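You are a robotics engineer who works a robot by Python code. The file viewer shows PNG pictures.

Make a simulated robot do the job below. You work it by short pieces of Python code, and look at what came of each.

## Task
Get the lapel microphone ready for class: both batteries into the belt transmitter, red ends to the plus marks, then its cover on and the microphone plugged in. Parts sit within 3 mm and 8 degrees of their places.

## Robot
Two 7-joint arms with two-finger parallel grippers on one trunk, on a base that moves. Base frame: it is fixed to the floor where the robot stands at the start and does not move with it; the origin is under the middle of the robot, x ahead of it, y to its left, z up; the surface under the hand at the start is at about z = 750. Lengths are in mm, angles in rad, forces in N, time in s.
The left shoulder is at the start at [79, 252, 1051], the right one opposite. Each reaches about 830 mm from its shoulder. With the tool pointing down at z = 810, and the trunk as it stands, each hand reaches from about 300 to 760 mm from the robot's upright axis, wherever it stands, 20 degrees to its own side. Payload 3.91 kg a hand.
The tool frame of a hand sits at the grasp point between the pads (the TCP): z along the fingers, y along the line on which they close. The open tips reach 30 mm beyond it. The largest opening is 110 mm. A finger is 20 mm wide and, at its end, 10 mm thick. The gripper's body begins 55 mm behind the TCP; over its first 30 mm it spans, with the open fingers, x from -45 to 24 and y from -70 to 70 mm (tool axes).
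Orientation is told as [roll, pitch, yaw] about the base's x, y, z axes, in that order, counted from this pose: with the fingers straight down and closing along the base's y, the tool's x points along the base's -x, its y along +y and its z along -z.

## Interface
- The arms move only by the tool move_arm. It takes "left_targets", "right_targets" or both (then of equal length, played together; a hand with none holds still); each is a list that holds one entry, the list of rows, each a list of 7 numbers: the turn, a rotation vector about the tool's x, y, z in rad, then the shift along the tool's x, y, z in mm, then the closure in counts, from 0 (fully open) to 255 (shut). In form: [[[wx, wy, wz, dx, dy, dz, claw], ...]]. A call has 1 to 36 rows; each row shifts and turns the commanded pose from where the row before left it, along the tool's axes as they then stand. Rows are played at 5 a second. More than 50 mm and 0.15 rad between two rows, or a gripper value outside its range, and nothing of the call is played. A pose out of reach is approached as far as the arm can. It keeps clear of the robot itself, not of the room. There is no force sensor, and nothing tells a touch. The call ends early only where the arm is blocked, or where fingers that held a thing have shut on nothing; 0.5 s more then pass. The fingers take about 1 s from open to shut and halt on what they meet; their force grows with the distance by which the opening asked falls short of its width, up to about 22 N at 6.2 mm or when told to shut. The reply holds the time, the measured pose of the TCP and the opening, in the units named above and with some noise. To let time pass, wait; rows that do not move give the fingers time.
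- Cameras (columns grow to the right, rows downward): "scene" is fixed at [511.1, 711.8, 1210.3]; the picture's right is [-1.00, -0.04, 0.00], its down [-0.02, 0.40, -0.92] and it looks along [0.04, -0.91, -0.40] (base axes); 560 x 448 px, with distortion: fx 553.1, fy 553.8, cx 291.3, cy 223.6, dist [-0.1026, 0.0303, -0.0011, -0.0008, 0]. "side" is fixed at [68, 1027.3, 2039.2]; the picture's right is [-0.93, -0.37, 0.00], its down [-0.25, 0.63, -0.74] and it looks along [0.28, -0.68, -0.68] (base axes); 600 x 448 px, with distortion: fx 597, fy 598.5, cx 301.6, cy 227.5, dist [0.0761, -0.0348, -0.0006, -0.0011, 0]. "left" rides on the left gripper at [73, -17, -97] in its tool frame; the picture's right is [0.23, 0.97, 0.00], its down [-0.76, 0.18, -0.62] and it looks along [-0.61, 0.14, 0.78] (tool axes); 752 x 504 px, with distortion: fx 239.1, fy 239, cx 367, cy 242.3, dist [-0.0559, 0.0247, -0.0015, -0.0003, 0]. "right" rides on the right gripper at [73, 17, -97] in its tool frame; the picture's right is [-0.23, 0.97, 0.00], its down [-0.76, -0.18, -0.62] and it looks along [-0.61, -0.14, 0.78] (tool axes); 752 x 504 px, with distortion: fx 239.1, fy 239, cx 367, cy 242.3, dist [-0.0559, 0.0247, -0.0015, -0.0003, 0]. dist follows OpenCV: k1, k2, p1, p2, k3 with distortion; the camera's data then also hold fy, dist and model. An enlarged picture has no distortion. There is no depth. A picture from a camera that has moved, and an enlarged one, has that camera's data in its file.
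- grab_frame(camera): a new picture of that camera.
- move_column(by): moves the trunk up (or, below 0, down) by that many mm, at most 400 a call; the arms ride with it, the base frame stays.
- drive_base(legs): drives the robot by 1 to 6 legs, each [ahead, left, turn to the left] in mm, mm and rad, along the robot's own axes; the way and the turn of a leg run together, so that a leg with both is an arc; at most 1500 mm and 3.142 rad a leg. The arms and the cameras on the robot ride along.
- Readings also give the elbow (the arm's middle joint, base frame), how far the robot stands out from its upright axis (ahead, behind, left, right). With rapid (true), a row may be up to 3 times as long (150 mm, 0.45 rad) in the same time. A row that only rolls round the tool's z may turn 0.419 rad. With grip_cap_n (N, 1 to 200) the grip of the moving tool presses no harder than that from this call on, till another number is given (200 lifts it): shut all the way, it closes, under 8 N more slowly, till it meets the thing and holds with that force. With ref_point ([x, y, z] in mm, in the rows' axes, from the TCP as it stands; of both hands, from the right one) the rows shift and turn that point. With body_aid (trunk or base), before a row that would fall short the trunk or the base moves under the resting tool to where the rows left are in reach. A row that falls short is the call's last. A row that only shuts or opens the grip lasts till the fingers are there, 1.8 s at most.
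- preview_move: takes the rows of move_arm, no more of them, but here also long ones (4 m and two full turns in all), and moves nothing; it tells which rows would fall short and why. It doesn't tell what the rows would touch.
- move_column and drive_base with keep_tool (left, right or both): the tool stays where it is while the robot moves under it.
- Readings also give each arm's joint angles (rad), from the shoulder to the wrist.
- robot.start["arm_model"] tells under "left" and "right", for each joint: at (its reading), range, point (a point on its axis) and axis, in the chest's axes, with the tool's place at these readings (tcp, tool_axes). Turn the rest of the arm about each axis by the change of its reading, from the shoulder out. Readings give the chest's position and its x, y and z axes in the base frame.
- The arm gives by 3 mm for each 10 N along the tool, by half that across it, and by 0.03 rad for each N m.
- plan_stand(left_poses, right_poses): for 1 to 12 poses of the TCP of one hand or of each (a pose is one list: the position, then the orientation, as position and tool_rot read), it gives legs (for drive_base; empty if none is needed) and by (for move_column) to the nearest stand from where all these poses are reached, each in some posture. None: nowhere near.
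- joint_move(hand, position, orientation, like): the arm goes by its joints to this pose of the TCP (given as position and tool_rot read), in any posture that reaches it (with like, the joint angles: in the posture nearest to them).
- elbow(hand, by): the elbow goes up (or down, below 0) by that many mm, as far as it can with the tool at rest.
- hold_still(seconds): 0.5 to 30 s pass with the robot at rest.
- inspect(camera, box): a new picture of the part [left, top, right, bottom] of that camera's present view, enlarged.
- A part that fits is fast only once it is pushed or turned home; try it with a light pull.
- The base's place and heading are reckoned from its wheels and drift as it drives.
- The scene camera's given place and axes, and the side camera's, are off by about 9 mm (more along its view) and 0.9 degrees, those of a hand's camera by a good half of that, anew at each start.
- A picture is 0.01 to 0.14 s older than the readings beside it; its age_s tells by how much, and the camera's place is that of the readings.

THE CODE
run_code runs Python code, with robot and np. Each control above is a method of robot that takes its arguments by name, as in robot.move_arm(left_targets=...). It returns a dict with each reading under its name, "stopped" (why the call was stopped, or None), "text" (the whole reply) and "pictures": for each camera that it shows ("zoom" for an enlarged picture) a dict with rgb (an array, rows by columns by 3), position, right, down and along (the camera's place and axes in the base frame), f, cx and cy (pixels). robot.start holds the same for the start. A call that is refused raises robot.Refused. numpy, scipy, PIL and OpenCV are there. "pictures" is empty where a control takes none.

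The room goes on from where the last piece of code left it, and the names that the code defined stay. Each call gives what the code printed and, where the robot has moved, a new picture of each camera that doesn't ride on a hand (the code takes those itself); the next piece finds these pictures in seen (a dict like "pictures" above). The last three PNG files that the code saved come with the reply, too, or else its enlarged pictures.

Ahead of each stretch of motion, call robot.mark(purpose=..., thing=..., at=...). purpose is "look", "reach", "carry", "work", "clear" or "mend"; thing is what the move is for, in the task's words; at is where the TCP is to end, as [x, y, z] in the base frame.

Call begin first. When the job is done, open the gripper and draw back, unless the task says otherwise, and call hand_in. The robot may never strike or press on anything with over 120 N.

Request:
begin()

```text
The code runs in /workdir/runs/start0.
time_s: 0.0
left_position: [507.9, 156.6, 1034.6]
left_tool_rot: [0.0, 0.0, -0.002]
left_opening: 110.0
left_joint angles: [2.239, 0.548, -1.166, 1.681, 1.712, -2.011, 1.182]
left_elbow: [375.5, 401.6, 1088.8]
right_position: [333.3, -149.2, 1024.5]
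right_tool_rot: [-0.001, 0.002, 0.0]
right_opening: 109.7
right_joint angles: [2.194, 0.625, -0.998, 2.29, 2.023, -1.981, 1.772]
right_elbow: [362.6, -422.1, 1082.0]
trunk travel left (down, up): [-313.0, 202.0]
robot x, y, heading: [2.6, -4.3, -0.001]
stands out: [555.0, 314.0, 478.0, 502.0]
chest position: [62.4, -0.3, 1062.1]
chest axes: [[0.8393, 0.0, -0.5436], [0.0, 1.0, 0.0], [0.5436, 0.0, 0.8393]]
at 0 s; pictures: scene, side
```

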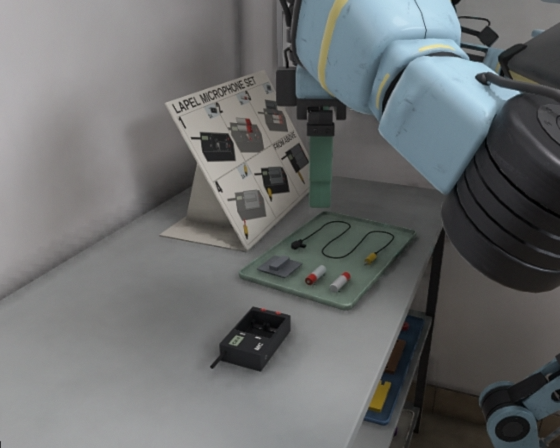

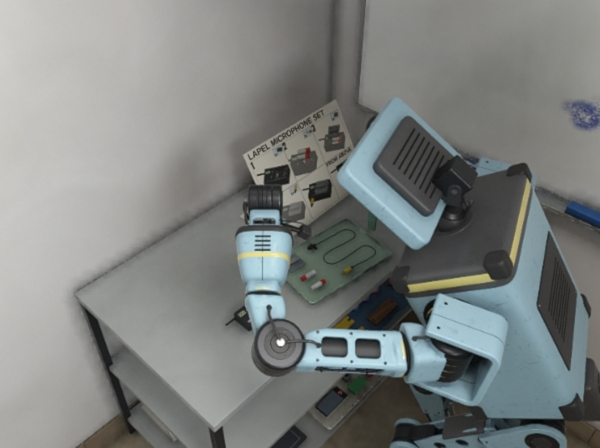

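```python
from PIL import Image
import cv2, json
def sv(p,name):
    Image.fromarray(p['rgb']).save(name)
print(robot.start.keys())
r=robot.inspect(camera='scene',box=[160,60,330,260]); sv(r['pictures']['zoom'],'a.png'); print(r['text']); print({k:(v if k!='rgb' else v.shape) for k,v in r['pictures']['zoom'].items()})
r=robot.inspect(camera='scene',box=[200,290,310,380]); sv(r['pictures']['zoom'],'b.png')
r=robot.inspect(camera='scene',box=[235,200,425,320]); sv(r['pictures']['zoom'],'c.png')
```

```text
dict_keys(['stopped', 'text', 'time_s', 'left_position', 'left_tool_rot', 'left_opening', 'left_joint angles', 'left_elbow', 'right_position', 'right_tool_rot', 'right_opening', 'right_joint angles', 'right_elbow', 'trunk travel left (down, up)', 'robot x, y, heading', 'stands out', 'chest position', 'chest axes', 'pictures', 'arm_model'])
2.20 times; it has an f, cx and cy of its own
{'position': array([ 511.1,  711.8, 1210.3]), 'right': array([-0.9991, -0.0419,  0.    ]), 'down': array([-0.0168,  0.4015, -0.9157]), 'along': array([ 0.0384, -0.9149, -0.4019]), 'f': 1218.8, 'cx': 383.4, 'cy': 364.8, 'age_s': 0.018, 'rgb': (445, 560, 3)}
at 0 s; pictures: a.png, b.png, c.png
```

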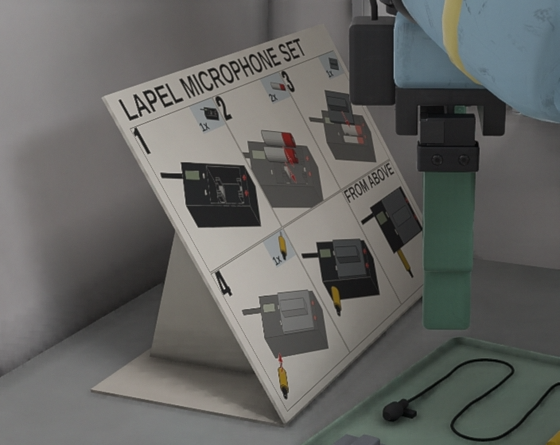

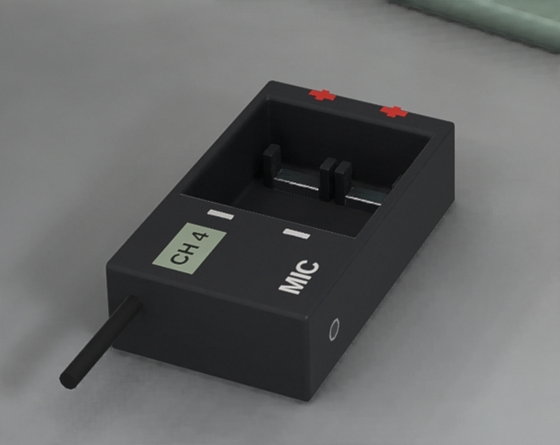

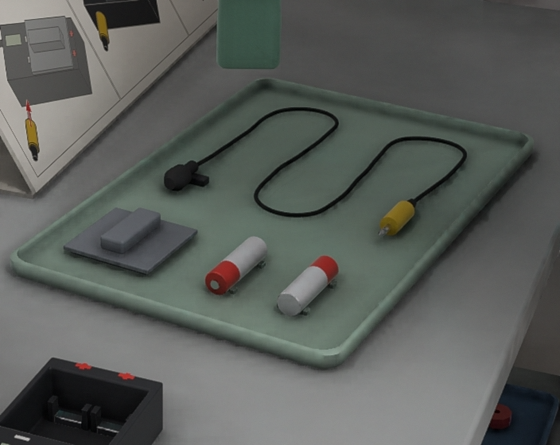

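```python
L0=robot.grab_frame(camera='left')['pictures']['left']; sv(L0,'l.png')
R0=robot.grab_frame(camera='right')['pictures']['right']; sv(R0,'r.png')
print({k:(v if k!='rgb' else v.shape) for k,v in L0.items()})
print(robot.start['arm_model'])
```

```text
{'position': array([ 434.6,  142.3, 1132.5]), 'right': array([-0.2282,  0.9736, -0.0013]), 'down': array([0.7613, 0.1793, 0.623 ]), 'along': array([ 0.6068,  0.1412, -0.7822]), 'f': 239.1, 'cx': 367.0, 'cy': 242.3, 'fy': 239.0, 'dist': array([-0.0559,  0.0247, -0.0015, -0.0003,  0.    ]), 'model': 'radial', 'age_s': 0.045, 'rgb': (504, 752, 3)}
{'left': {'at': [2.23856, 0.54803, -1.16605, 1.68145, 1.71182, -2.0101, 1.18211], 'range': [[-1.15192, 2.96706], [-0.40143, 2.56563], [-2.56563, 2.56563], [0.03491, 2.51327], [-2.86234, 2.86234], [-2.00713, 2.00713], [-3.00197, 3.00197]], 'point': [[20.0, 182.0, 0.0], [20.0, 252.0, 0.0], [86.9, 304.0, 52.8], [247.0, 401.9, 194.1], [273.1, 332.5, 265.3], [285.1, 157.6, 378.9], [314.9, 157.6, 332.7]], 'axis': [[0.0, -1.0, 0.0], [-0.6192, 0.0, 0.7852], [-0.6702, -0.521, -0.5286], [0.7303, -0.3362, -0.5947], [-0.0574, 0.8373, -0.5438], [-0.7766, -0.3797, -0.5027], [-0.5434, 0.0, 0.8395]], 'slides': [False, False, False, False, False, False, False], 'tcp': [388.3, 157.6, 219.4], 'tool_axes': [[-0.8395, -0.0007, -0.5434], [-0.0006, 1.0, -0.0004], [0.5434, 0.0, -0.8395]]}, 'right': {'at': [2.19353, 0.62448, -0.99885, 2.289, 2.02301, -1.98165, 1.77238], 'range': [[-1.15192, 2.96706], [-0.40143, 2.56563], [-2.56563, 2.56563], [0.03491, 2.51327], [-2.86234, 2.86234], [-2.00713, 2.00713], [-3.00197, 3.00197]], 'point': [[20.0, -182.0, 0.0], [20.0, -252.0, 0.0], [85.8, -310.4, 47.2], [241.8, -426.1, 179.3], [221.9, -337.5, 227.4], [144.5, -149.8, 276.7], [174.4, -149.9, 230.5]], 'axis':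 [[0.0, -1.0, 0.0], [0.5832, 0.0, -0.8123], [0.659, -0.5846, 0.4732], [-0.7474, -0.4391, 0.4985], [-0.3707, 0.8984, 0.2356], [0.8225, 0.1998, 0.5326], [0.5435, -0.0001, -0.8394]], 'slides': [False, False, False, False, False, False, False], 'tcp': [247.8, -149.9, 117.2], 'tool_axes': [[-0.8394, 0.0004, -0.5435], [0.0004, 1.0, 0.0001], [0.5435, -0.0001, -0.8394]]}}
at 0 s; pictures: l.png, r.png
```

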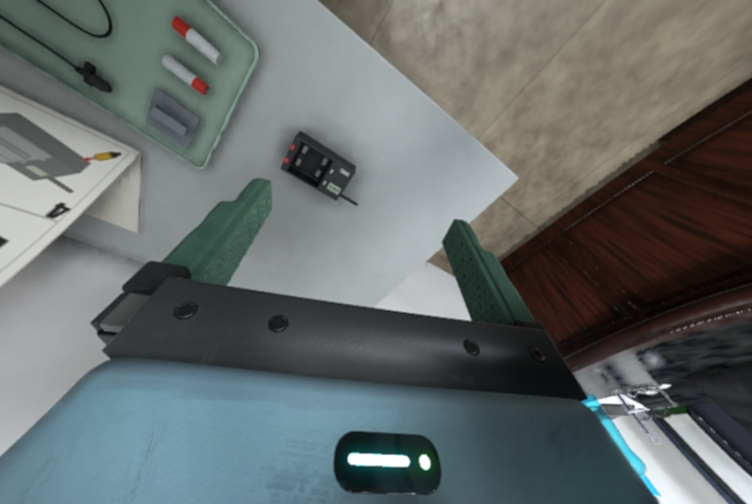

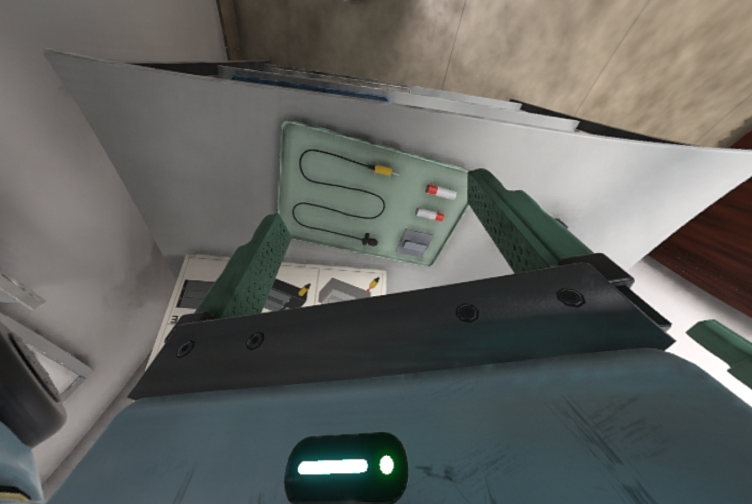

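```python
def zoom(cam,box,name=None,scale=1):
    r=robot.inspect(camera=cam,box=box); p=r['pictures']['zoom']
    if name:
        im=Image.fromarray(p['rgb'])
        if scale!=1: im=im.resize((int(im.width*scale),int(im.height*scale)),Image.BICUBIC)
        im.save(name)
    return p
zoom('scene',[180,100,270,175],'a.png',2)
zoom('scene',[220,155,320,245],'b.png',2)
zoom('side',[240,95,350,225],'c.png',2)
```

```text
at 0 s; pictures: a.png, b.png, c.png
```

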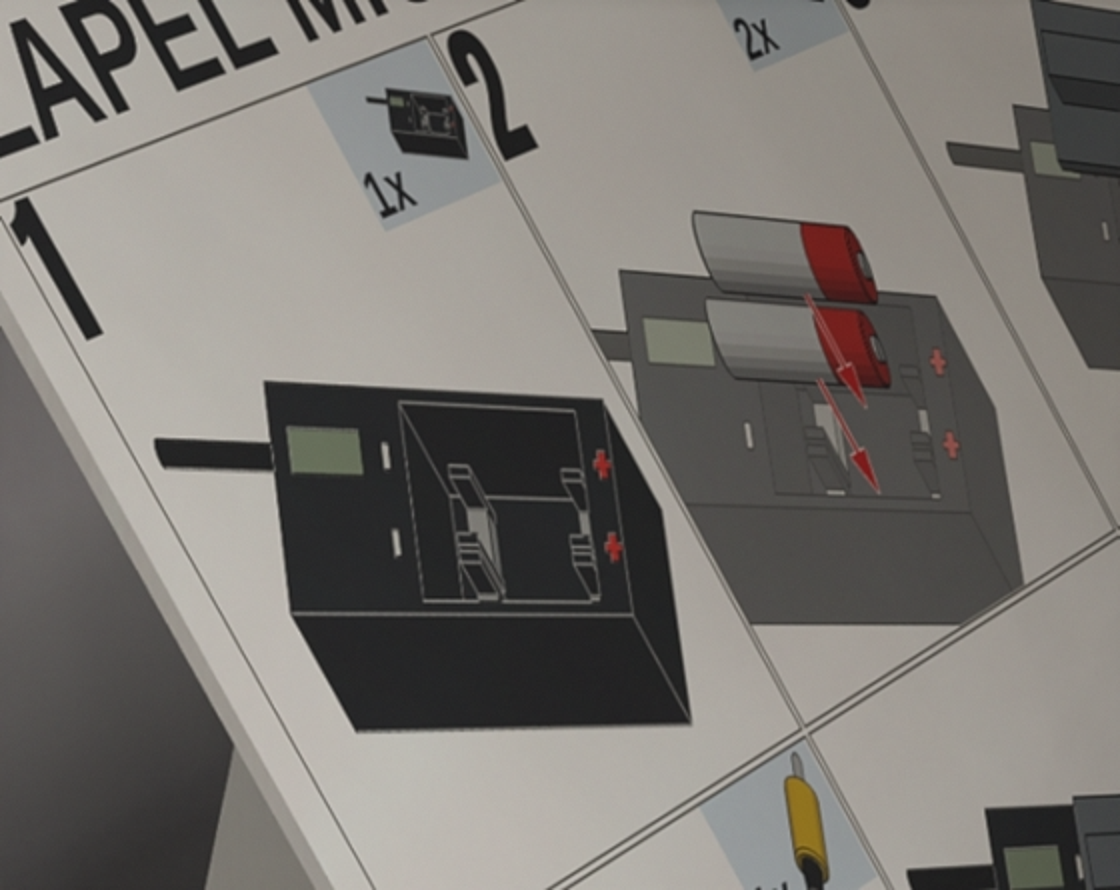

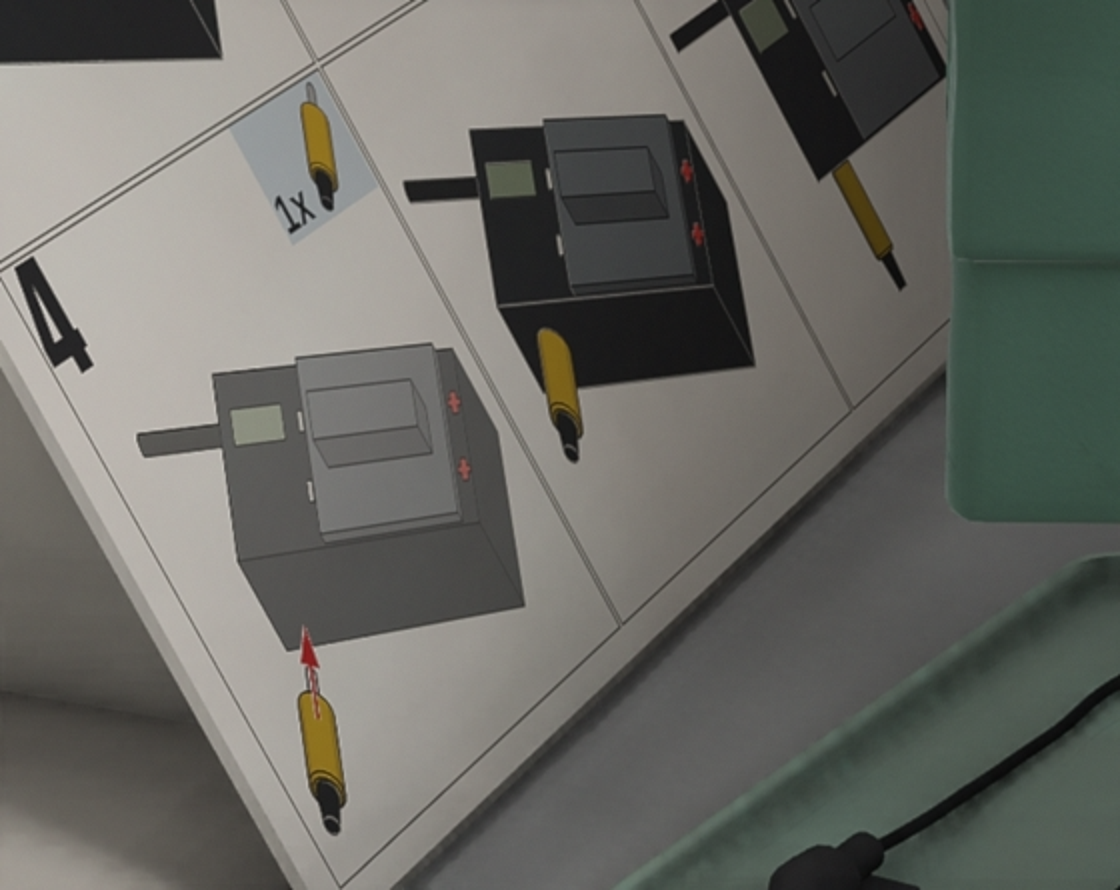

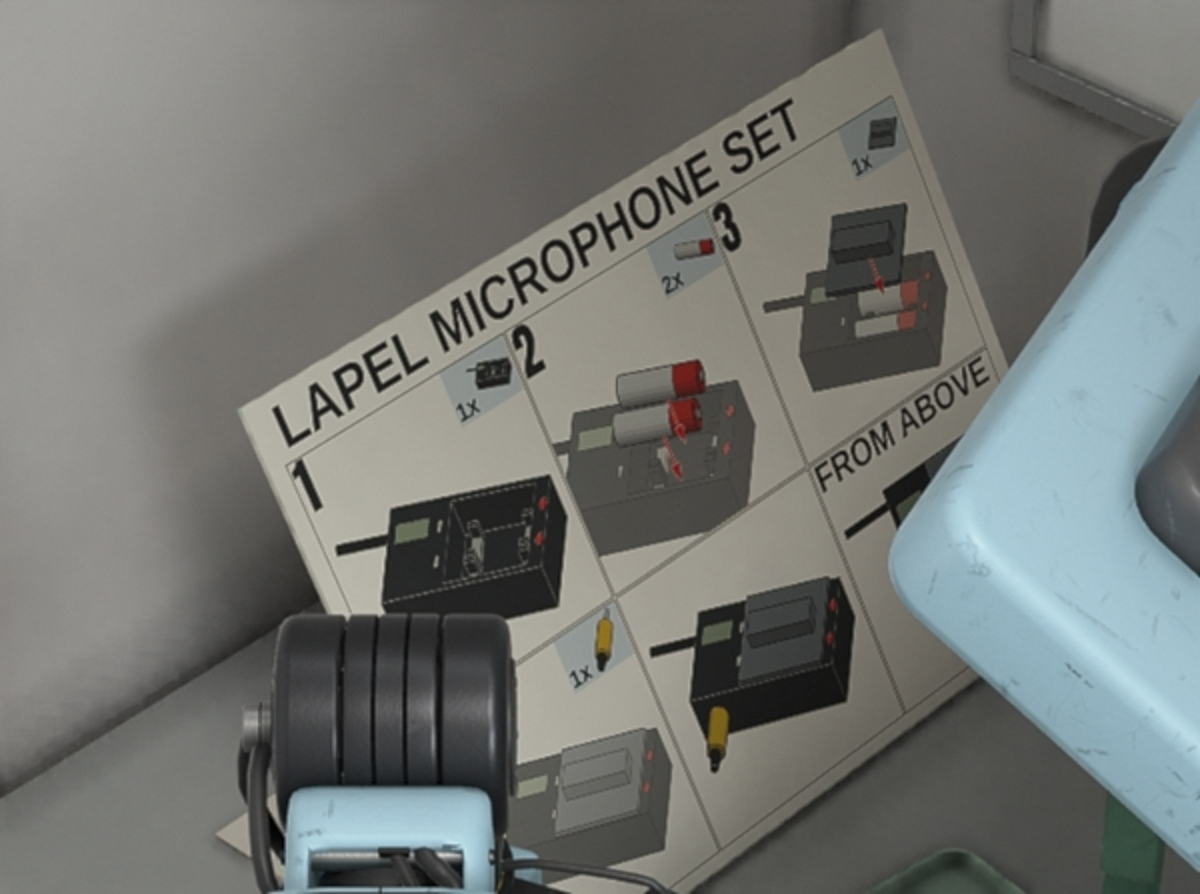

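```python
ZL_t=zoom('left',[265,120,375,215],'a.png',1.5)
ZL_b=zoom('left',[130,0,260,160],'b.png',1.5)
ZR_b=zoom('right',[350,150,475,265],'c.png',1.5)
for p in (ZL_t,ZL_b,ZR_b): print({k:(v if k!='rgb' else v.shape) for k,v in p.items()})
```

```text
{'position': array([ 434.6,  142.3, 1132.5]), 'right': array([-0.2282,  0.9736, -0.0013]), 'down': array([0.7613, 0.1793, 0.623 ]), 'along': array([ 0.6068,  0.1412, -0.7822]), 'f': 1238.9, 'cx': 624.0, 'cy': 644.9, 'age_s': 0.045, 'rgb': (503, 752, 3)}
{'position': array([ 434.6,  142.3, 1132.5]), 'right': array([-0.2282,  0.9736, -0.0013]), 'down': array([0.7613, 0.1793, 0.623 ]), 'along': array([ 0.6068,  0.1412, -0.7822]), 'f': 728.3, 'cx': 912.9, 'cy': 757.6, 'age_s': 0.045, 'rgb': (503, 752, 3)}
{'position': array([ 259.9, -132.7, 1121.5]), 'right': array([ 2.256e-01,  9.742e-01, -4.000e-04]), 'down': array([ 0.7625, -0.1763,  0.6225]), 'along': array([ 0.6065, -0.1409, -0.7826]), 'f': 1031.0, 'cx': 176.1, 'cy': 403.9, 'age_s': 0.026, 'rgb': (503, 752, 3)}
at 0 s; pictures: a.png, b.png, c.png
```

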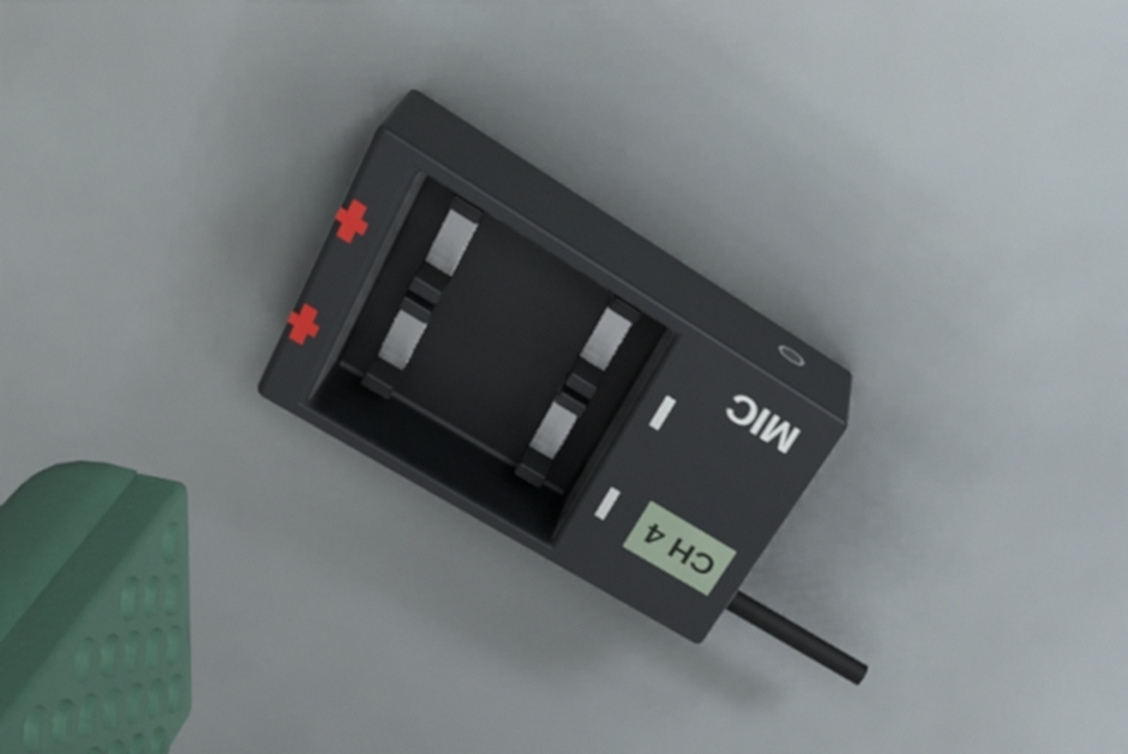

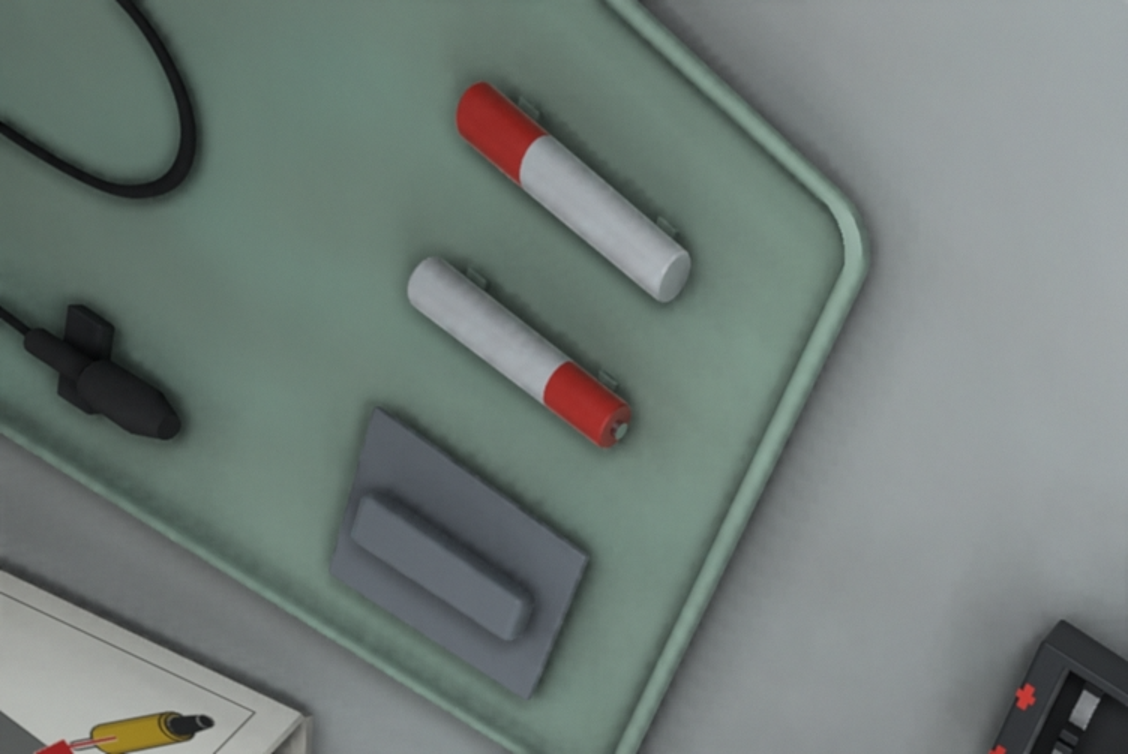

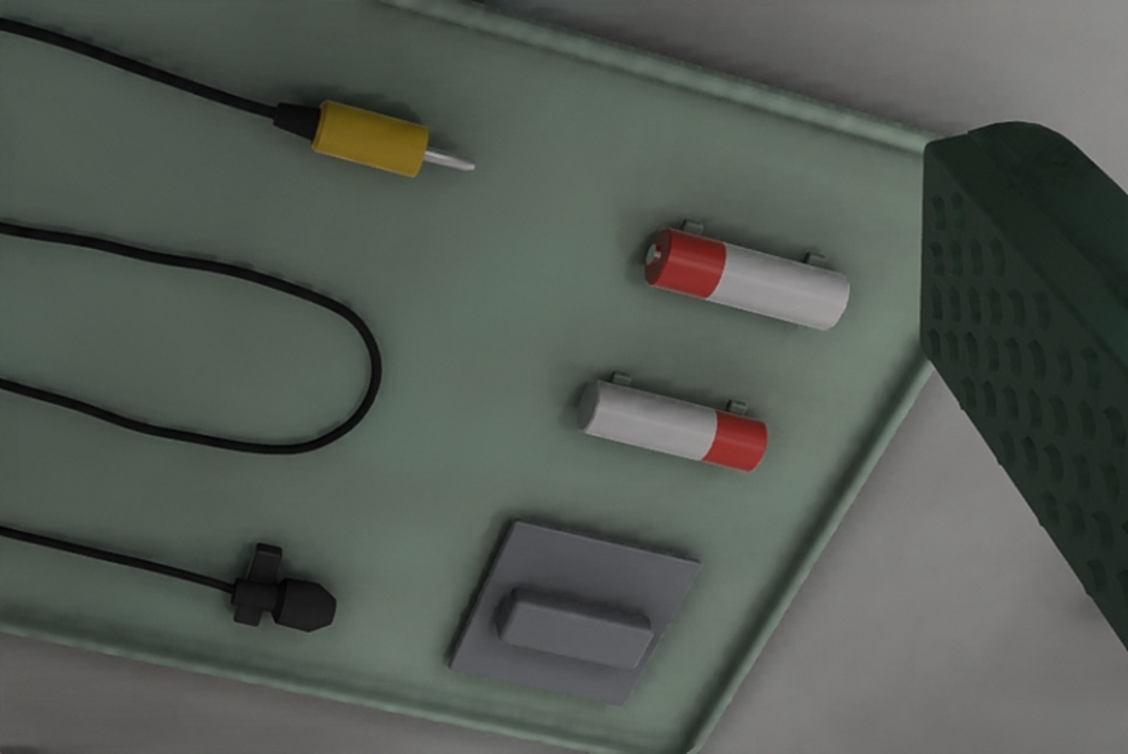

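```python
from scipy.spatial.transform import Rotation as Rot
from scipy.optimize import least_squares
from PIL import ImageDraw
def grid(p,name,scale=2,crop=None,step=50):
    im=Image.fromarray(p['rgb'])
    x0,y0=0,0
    if crop: 
        im=im.crop(crop); x0,y0=crop[:2]
    w,h=im.size
    im=im.resize((int(w*scale),int(h*scale)),Image.BICUBIC)
    im.save(name)
ZS_t=zoom('scene',[205,298,298,373],'a.png',2)
ZS_b=zoom('scene',[250,235,385,300],'b.png',2)
ZD_b=zoom('side',[285,210,400,310],'c.png',2)
for p in (ZS_t,ZS_b,ZD_b): print({k:(v if k!='rgb' else v.shape) for k,v in p.items()})
```

```text
{'position': array([ 511.1,  711.8, 1210.3]), 'right': array([-0.9991, -0.0419,  0.    ]), 'down': array([-0.0168,  0.4015, -0.9157]), 'along': array([ 0.0384, -0.9149, -0.4019]), 'f': 3226.8, 'cx': 514.2, 'cy': -434.5, 'age_s': 0.018, 'rgb': (445, 560, 3)}
{'position': array([ 511.1,  711.8, 1210.3]), 'right': array([-0.9991, -0.0419,  0.    ]), 'down': array([-0.0168,  0.4015, -0.9157]), 'along': array([ 0.0384, -0.9149, -0.4019]), 'f': 2283.8, 'cx': 170.9, 'cy': 40.6, 'age_s': 0.018, 'rgb': (445, 560, 3)}
{'position': array([  68. , 1027.3, 2039.2]), 'right': array([-0.9277, -0.3734,  0.    ]), 'down': array([-0.2524,  0.6272, -0.7368]), 'along': array([ 0.2751, -0.6836, -0.6761]), 'f': 2678.3, 'cx': 116.9, 'cy': 78.1, 'age_s': 0.029, 'rgb': (447, 600, 3)}
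at 0 s; pictures: a.png, b.png, c.png
```

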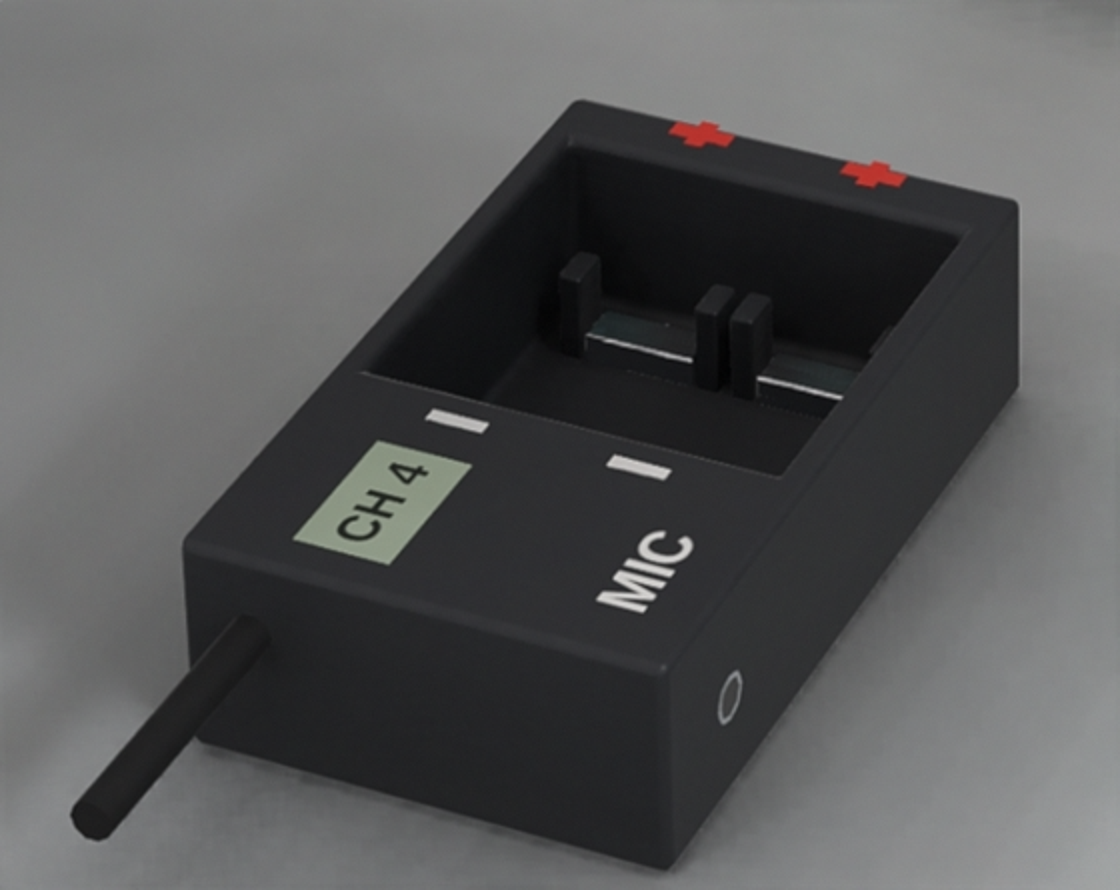

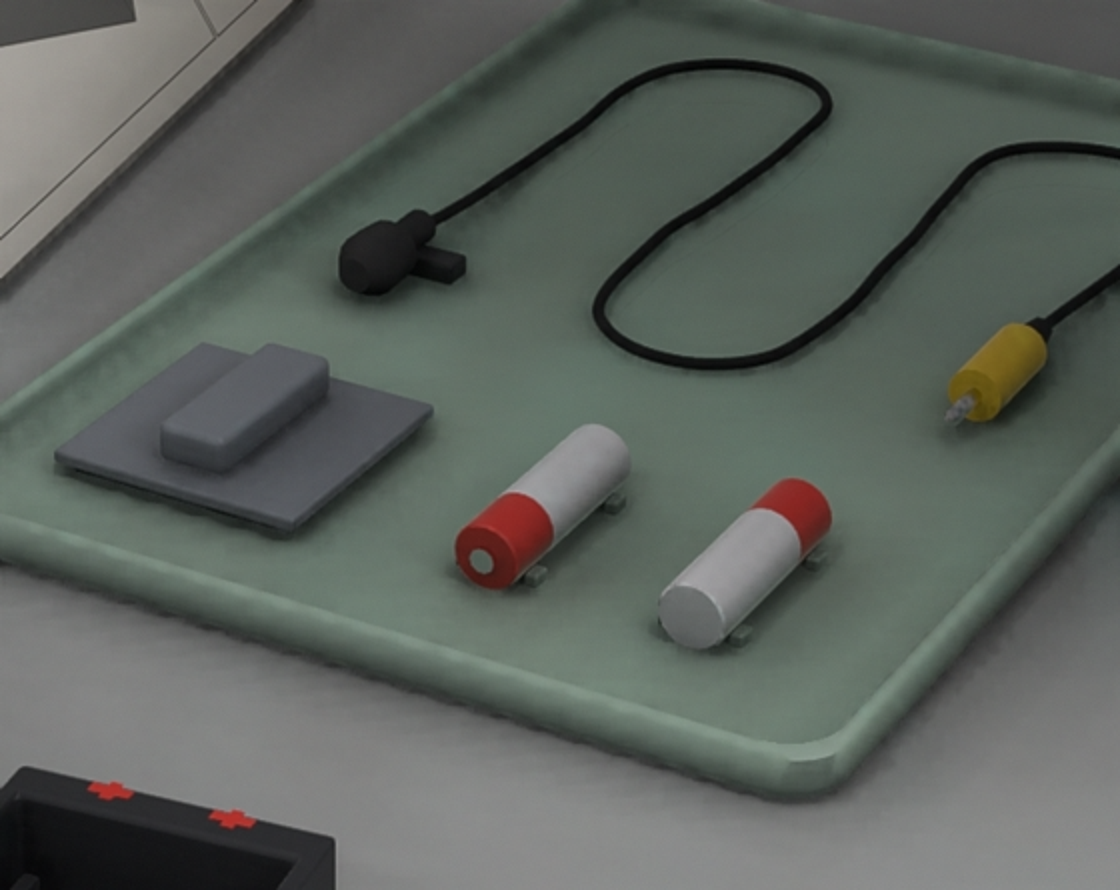

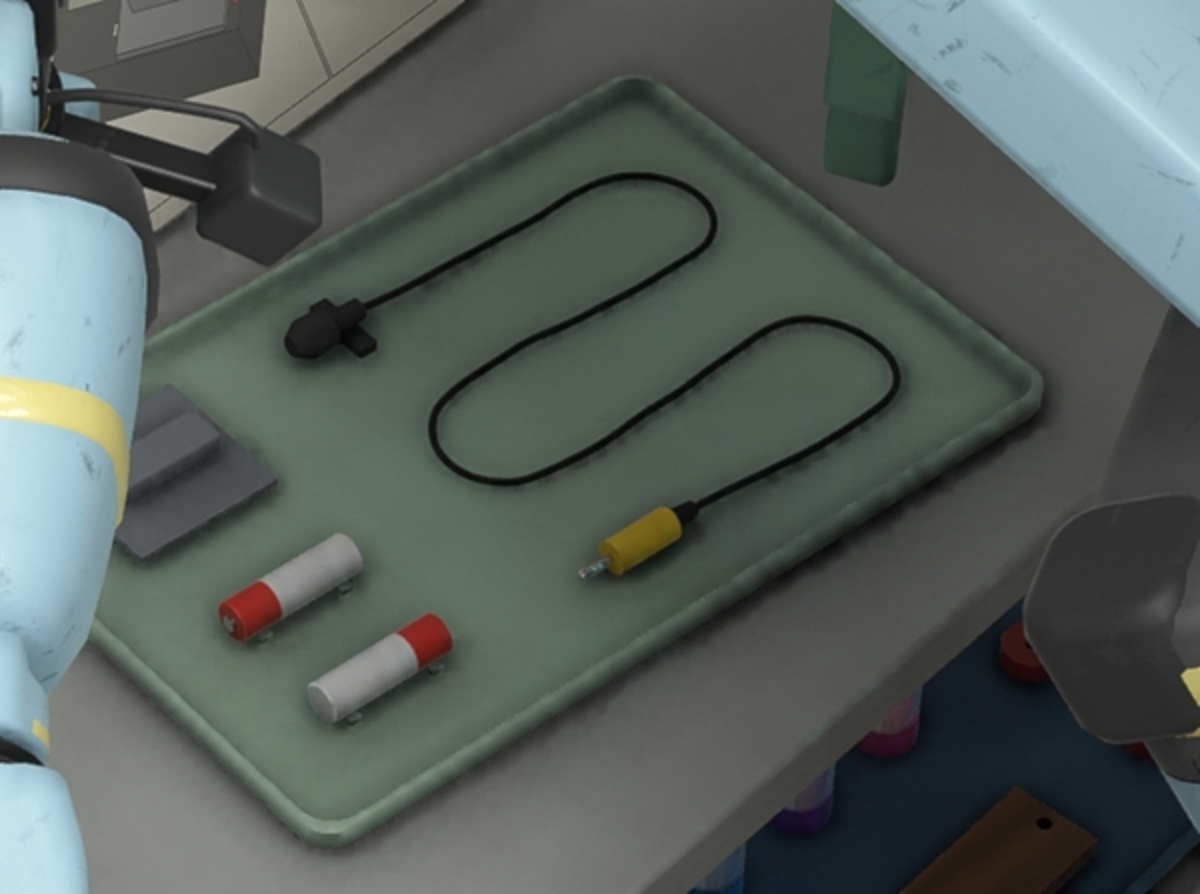

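```python
def camR(p): 
    R=np.array([p['right'],p['down'],p['along']]).T
    u,s,vt=np.linalg.svd(R); return u@vt
def norm_px(p,uv,scale=1):
    u=(uv[0]+.5)/scale-.5; v=(uv[1]+.5)/scale-.5
    if 'dist' in p:
        K=np.array([[p['f'],0,p['cx']],[0,p['fy'],p['cy']],[0,0,1]])
        q=cv2.undistortPointsIter(np.array([[[u,v]]],float),K,np.array(p['dist']),None,None,(3,50,1e-9))[0,0]
        return np.array([q[0],q[1],1.])
    return np.array([(u-p['cx'])/p['f'],(v-p['cy'])/p['f'],1.])
OBS=[]
def add(cam,p,scale,d):
    for k,uv in d.items():
        n=norm_px(p,uv,scale)
        OBS.append((cam,np.array(p['position'],float),camR(p),n/np.linalg.norm(n),k,p['f']*scale*np.linalg.norm(n)))
add('left',ZL_t,1.5,dict(T1=(381,128),T2=(258,389),T3=(700,644),T4=(847,424),B1=(413,89),B4=(851,373),P1=(351,220),P2=(303,324),M1=(662,412),M2=(607,503),J=(791,355),La=(651,501),Lb=(736,552),Lc=(710,595),Ld=(623,545),Y1=(424,174),Y2=(306,405),Y3=(553,545),Y4=(676,333)))
add('scene',ZS_t,2,dict(T1=(1018,201),T2=(577,98),T3=(182,546),T4=(666,672),B1=(1020,387),B4=(668,870),P1=(873,174),P2=(701,134),M1=(638,468),M2=(457,421),J=(730,697),La=(472,464),Lb=(389,564),Lc=(293,540),Ld=(379,441),Y1=(968,236),Y2=(570,141),Y3=(360,374),Y4=(780,476)))
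add('left',ZL_b,1.5,dict(C1=(377,407),C2=(588,555),C3=(528,698),C4=(329,569),Bn=(621,431),Ag=(676,277)))
add('right',ZR_b,1.5,dict(C1=(514,520),C2=(700,561),C3=(623,703),C4=(450,667),Pt=(474,167)))
add('scene',ZS_b,2,dict(C1=(433,406),C2=(293,524),C3=(55,455),C4=(204,343),Bn=(481,561),Ag=(691,617),Pt=(950,418)))
add('side',ZD_b,2,dict(C1=(277,481),C2=(141,558),C4=(172,385),Bn=(229,623),Ag=(322,703),Pt=(581,575)))
CAMS=['left','right','scene','side']
def tri(rays):
    A=np.zeros((3,3));b=np.zeros(3)
    for o,d in rays:
        M=np.eye(3)-np.outer(d,d);A+=M;b+=M@o
    return np.linalg.solve(A,b)
CAL={c:np.zeros(6) for c in CAMS}
def BA(extra=None,verbose=True):
    names=[k for k in dict.fromkeys(o[4] for o in OBS) if sum(o[4]==k for o in OBS)>1]
    X0=np.array([tri([(o[1],o[2]@o[3]) for o in OBS if o[4]==k]) for k in names])
    obs=[o for o in OBS if o[4] in names]
    def res(x):
        c=x[:24].reshape(4,6);X=x[24:].reshape(-1,3);r=[]
        dR=[Rot.from_rotvec(ci[3:]).as_matrix() for ci in c]
        for cam,pos,R,n,k,f in obs:
            i=CAMS.index(cam)
            q=(R@dR[i]).T@(X[names.index(k)]-pos-R@c[i,:3]); q/=np.linalg.norm(q)
            r+=list((q-n)*f/2)
        for i in range(4):
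            s=(3,0.005) if i<2 else (6,0.009)
            r+=list(c[i,:3]/s[0])+list(c[i,3:]/s[1])
        if extra: r+=extra(dict(zip(names,X)))
        return np.array(r)
    s=least_squares(res,np.r_[np.zeros(24),X0.ravel()],x_scale='jac')
    c=s.x[:24].reshape(4,6)
    for i,k in enumerate(CAMS): CAL[k]=c[i]
    P=dict(zip(names,s.x[24:].reshape(-1,3)))
    if verbose:
        print('cost',s.cost); print(np.round(c,4))
        for k in names: print(k,np.round(P[k],1), [round(2*np.linalg.norm(s.fun[3*i:3*i+3]),1) for i,o in enumerate(obs) if o[4]==k])
    return P
def ex(P):
    r=[]
    for g,s in ((['P1','P2','M1','M2','La','Lb','Lc','Ld'],.2),(['C1','C2','C3','C4'],.3),(['Bn','Ag'],.3),(['T1','T2','T3','T4'],.4)):
        z=np.array([P[k][2] for k in g]); r+=list((z-z.mean())/s)
    return r
np.set_printoptions(suppress=True,linewidth=150)
P=BA(ex)
d=lambda a,b: round(float(np.linalg.norm(P[a]-P[b])),1)
print(d('T1','T2'),d('T3','T4'),d('T1','T4'),d('T2','T3'),'bay',d('Y1','Y2'),d('Y3','Y4'),d('Y1','Y4'),d('Y2','Y3'),'marks',d('P1','P2'),d('M1','M2'),d('P1','M1'),'cover',d('C1','C2'),d('C2','C3'),d('C3','C4'),d('C4','C1'))
```

```text
cost 13.516579756084
[[ 1.5928 -2.537  -2.6319  0.0016  0.0018 -0.0035]
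 [-1.3829  1.9575  1.0262 -0.0008 -0.0021  0.002 ]
 [-6.0302  3.7184 -5.4945 -0.0019  0.0083  0.002 ]
 [-1.5504 -0.367   3.9078  0.0021 -0.0046 -0.0061]]
T1 [539.4  67.  782.2] [np.float64(1.4), np.float64(0.9)]
T2 [593.9  46.1 782.1] [np.float64(2.1), np.float64(1.2)]
T3 [628.4 138.  782.1] [np.float64(0.3), np.float64(0.2)]
T4 [573.6 158.4 782.2] [np.float64(0.7), np.float64(0.4)]
B1 [539.2  66.8 755.7] [np.float64(1.7), np.float64(1.1)]
B4 [573.9 158.2 755.8] [np.float64(1.2), np.float64(0.6)]
P1 [556.8  62.7 782.9] [np.float64(0.7), np.float64(0.8)]
P2 [578.2  54.7 782.9] [np.float64(0.7), np.float64(0.8)]
M1 [579.7 123.  782.9] [np.float64(1.0), np.float64(0.6)]
M2 [600.8 114.9 783. ] [np.float64(0.3), np.float64(0.2)]
J [568.  145.3 769.1] [np.float64(0.6), np.float64(0.3)]
La [598.2 123.3 783. ] [np.float64(0.8), np.float64(0.7)]
Lb [605.2 141.8 783. ] [np.float64(0.4), np.float64(0.3)]
Lc [616.2 138.  783.1] [np.float64(1.1), np.float64(1.0)]
Ld [609.1 119.2 783. ] [np.float64(0.2), np.float64(0.2)]
Y1 [545.2  75.1 782.6] [np.float64(2.8), np.float64(1.8)]
Y2 [594.1  55.4 782. ] [np.float64(2.1), np.float64(1.3)]
Y3 [613.  105.2 782.2] [np.float64(0.9), np.float64(0.5)]
Y4 [563.8 123.3 782.4] [np.float64(0.5), np.float64(0.3)]
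C1 [ 525.5 -123.7  763.7] [np.float64(0.8), np.float64(1.4), np.float64(1.0), np.float64(1.8)]
C2 [552.5 -73.3 763.7] [np.float64(1.5), np.float64(1.4), np.float64(0.1), np.float64(2.5)]
C3 [ 602.2 -100.2  763.7] [np.float64(1.2), np.float64(0.9), np.float64(0.7)]
C4 [ 574.9 -150.6  763.9] [np.float64(1.1), np.float64(1.9), np.float64(0.3), np.float64(0.7)]
Bn [515.2 -56.1 765.9] [np.float64(0.1), np.float64(0.4), np.float64(0.3)]
Ag [475.1 -35.8 766. ] [np.float64(0.7), np.float64(0.9), np.float64(0.6)]
Pt [ 418.5 -120.   765.1] [np.float64(0.5), np.float64(1.2), np.float64(1.7)]
58.3 58.5 97.6 98.2 bay 52.8 52.4 51.7 53.2 marks 22.8 22.7 64.5 cover 57.1 56.5 57.3 56.2
at 0 s; pictures: none, as the robot has not moved
```

```python
def show(p,name,scale=1.5,gamma=1,crop=None):
    a=(255*(p['rgb']/255.)**gamma).astype(np.uint8)
    im=Image.fromarray(a)
    if crop: im=im.crop(crop)
    im.resize((int(im.width*scale),int(im.height*scale)),Image.BICUBIC).save(name)
def zavg(cam,box,n=4):
    ps=[zoom(cam,box) for i in range(n)]
    p=dict(ps[0]); p['rgb']=np.mean([q['rgb'] for q in ps],0).round().astype(np.uint8)
    for k in ('position','right','down','along'): p[k]=np.mean([q[k] for q in ps],0)
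    return p
ZL_c=zavg('left',[285,138,340,190],1); show(ZL_c,'a.png',1.5,.5)
ZS_c=zavg('scene',[232,305,292,342],1); show(ZS_c,'b.png',2,.5)
Zf=zavg('left',[200,165,300,265],1); show(Zf,'c.png',1.5,.7)
```

```text
at 0 s; pictures: a.png, b.png, c.png
```

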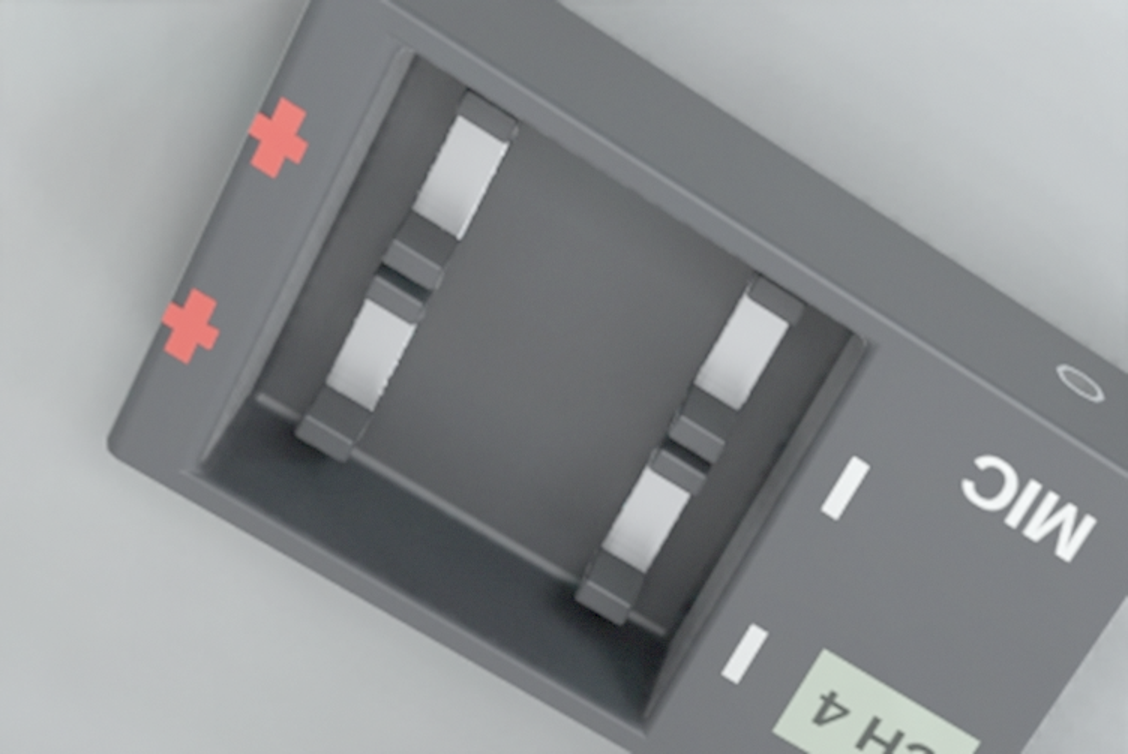

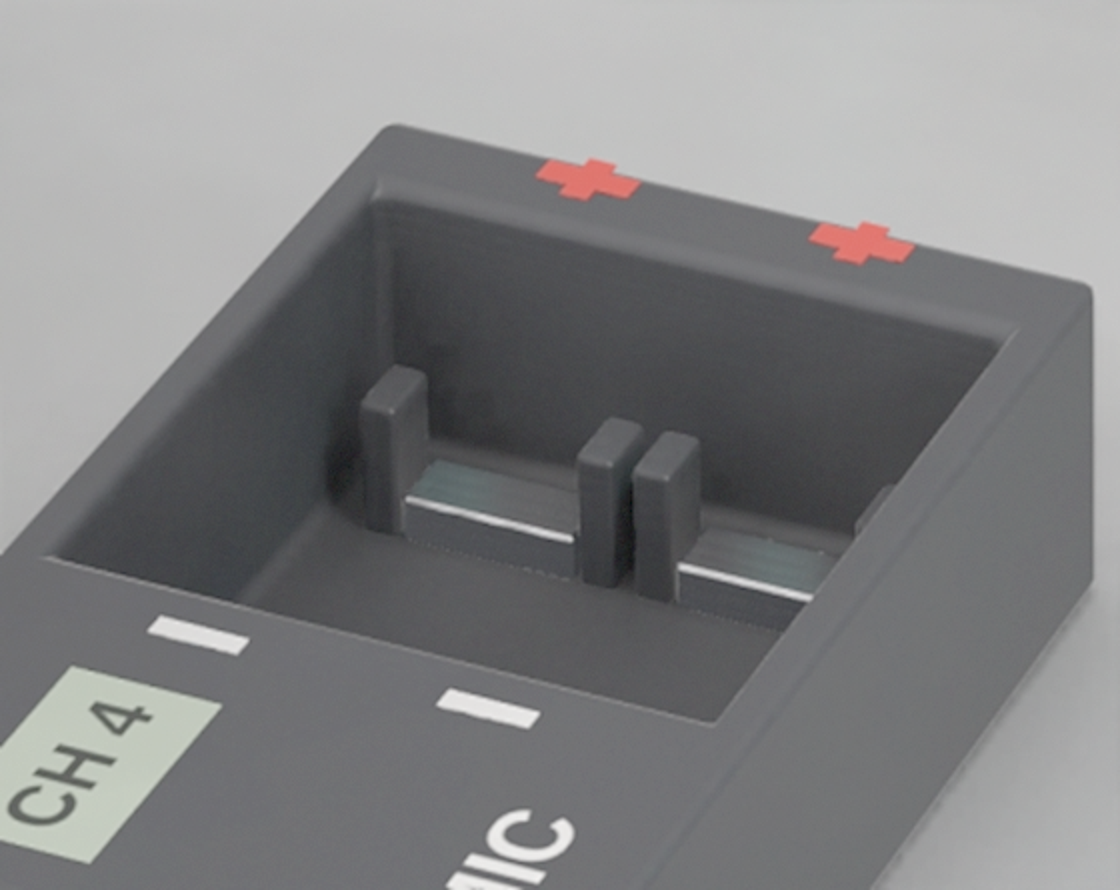

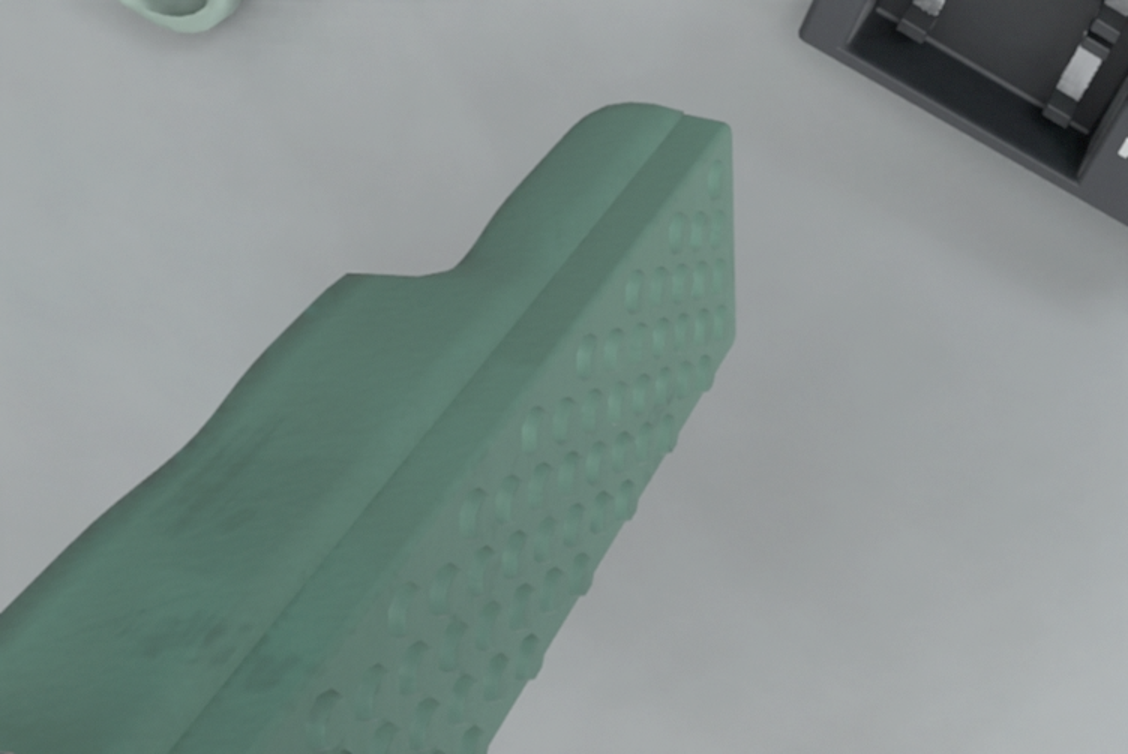

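```python
def cpose(cam,p):
    R=camR(p); c=CAL[cam]
    return np.array(p['position'])+R@c[:3], R@Rot.from_rotvec(c[3:]).as_matrix()
def ray(cam,p,uv,scale=1):
    o,R=cpose(cam,p); n=R@norm_px(p,uv,scale); return o,n/np.linalg.norm(n)
def onz(cam,p,uv,z,scale=1):
    o,n=ray(cam,p,uv,scale); return o+n*(z-o[2])/n[2]
def proj(cam,p,X,scale=1):
    o,R=cpose(cam,p); q=(np.atleast_2d(X)-o)@R
    x=q[:,0]/q[:,2]; y=q[:,1]/q[:,2]
    if 'dist' in p:
        k1,k2,p1,p2,k3=p['dist']; r2=x*x+y*y; g=1+k1*r2+k2*r2*r2
        x,y=x*g+2*p1*x*y+p2*(r2+2*x*x), y*g+p1*(r2+2*y*y)+2*p2*x*y
    uv=np.c_[x*p['f']+p['cx'],y*p.get('fy',p['f'])+p['cy']]
    return (uv+.5)*scale-.5
def tframe(P):
    u=(P['T1']-P['T4'])+(P['T2']-P['T3'])+(P['P1']-P['M1'])+(P['P2']-P['M2']); u[2]=0; u/=np.linalg.norm(u)
    v=np.cross([0,0,1],u)
    o=(P['T1']+P['T2']+P['T3']+P['T4'])/4
    return o,np.array([u,v,[0,0,1]]).T
To,TR=tframe(P); print(To,TR[:,0],np.degrees(np.arctan2(TR[1,0],TR[0,0])))
loc=lambda X: np.round((X-To)@TR,1)
for k in P:
    if k[0] in 'TPMJYL' and k!='Pt' or k in('B1','B4'): print(k,loc(P[k]))
for nm,l,s in (('post far',(324,440),(394,388)),('post mid far',(397,291),(611,441)),('post mid near',(413,264),(668,455)),('seat far corner',(372,411),(405,496)),('seat near corner',(459,239),(680,565)),('floor corner',(258,397),(385,438))):
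    print(nm,loc(tri([ray('left',ZL_c,l,1.5),ray('scene',ZS_c,s,2)])))
for nm,l in (('post far minus',(602,603)),('post mid far minus',(680,467)),('mid near minus',(697,437)),('near minus',(778,298)),('near plus',(489,114))):
    print(nm,loc(onz('left',ZL_c,l,To[2]-12.5,1.5)))
for l in ((459,115),(509,145),(459,239),(413,209),(369,298),(417,326),(372,411),(327,384),(744,296),(789,325),(738,411),(695,385),(647,468),(691,494),(644,572),(603,548)):
    print(loc(onz('left',ZL_c,l,To[2]-20,1.5)))
ZS_cv=zavg('scene',[252,250,306,282],1); show(ZS_cv,'a.png',2,.6)
ZR_p=zavg('right',[360,155,410,185],1); show(ZR_p,'b.png',1.5,.7)
ZS_p=zavg('scene',[350,240,400,275],1); show(ZS_p,'c.png',2,.7)
```

```text
[583.84949356 102.39210545 782.15185931] [-0.35175651 -0.93609153  0.        ] -110.59478861604181
T1 [ 48.8 -29.1   0.1]
T2 [49.1 29.2 -0.1]
T3 [-49.   29.2  -0.1]
T4 [-48.9 -29.3   0.1]
B1 [ 49.  -29.3 -26.5]
B4 [-48.7 -28.9 -26.3]
P1 [ 46.6 -11.3   0.8]
P2 [46.6 11.4  0.8]
M1 [-17.8 -11.2   0.8]
M2 [-17.7  11.5   0.8]
J [-34.6 -30.  -13.1]
La [-24.6   6.1   0.9]
Lb [-44.4   6.1   0.9]
Lc [-44.7  17.7   0.9]
Ld [-24.6  17.8   0.9]
Y1 [ 39.2 -26.6   0.5]
Y2 [40.3 26.1 -0.1]
Y3 [-12.9  26.3   0. ]
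Y4 [-12.5 -26.1   0.2]
post far [ 30.8  20.5 -10.6]
post mid far [ 30.9   1.8 -10.9]
post mid near [ 30.7  -2.4 -10.6]
seat far corner [ 28.   18.3 -18. ]
seat near corner [ 28.   -4.5 -18.1]
floor corner [ 39.4  25.7 -21.8]
post far minus [ -2.8  21.7 -12.5]
post mid far minus [ -2.9   2.6 -12.5]
mid near minus [ -2.9  -1.5 -12.5]
near minus [ -3.1 -19.9 -12.5]
near plus [ 30.7 -20.  -12.5]
[ 33.5 -15.3 -20. ]
[ 27.8 -15.5 -20. ]
[ 28.1  -3.4 -20. ]
[ 33.5  -3.6 -20. ]
[ 33.5   7.9 -20. ]
[ 27.9   7.8 -20. ]
[ 28.1  19.4 -20. ]
[ 33.5  19.3 -20. ]
[ -0.3 -15.2 -20. ]
[ -5.8 -15.1 -20. ]
[ -5.7  -3.5 -20. ]
[ -0.4  -3.4 -20. ]
[ -0.3   8.1 -20. ]
[ -5.7   8.  -20. ]
[ -5.5  19.3 -20. ]
[ -0.3  19.4 -20. ]
at 0 s; pictures: a.png, b.png, c.png
```

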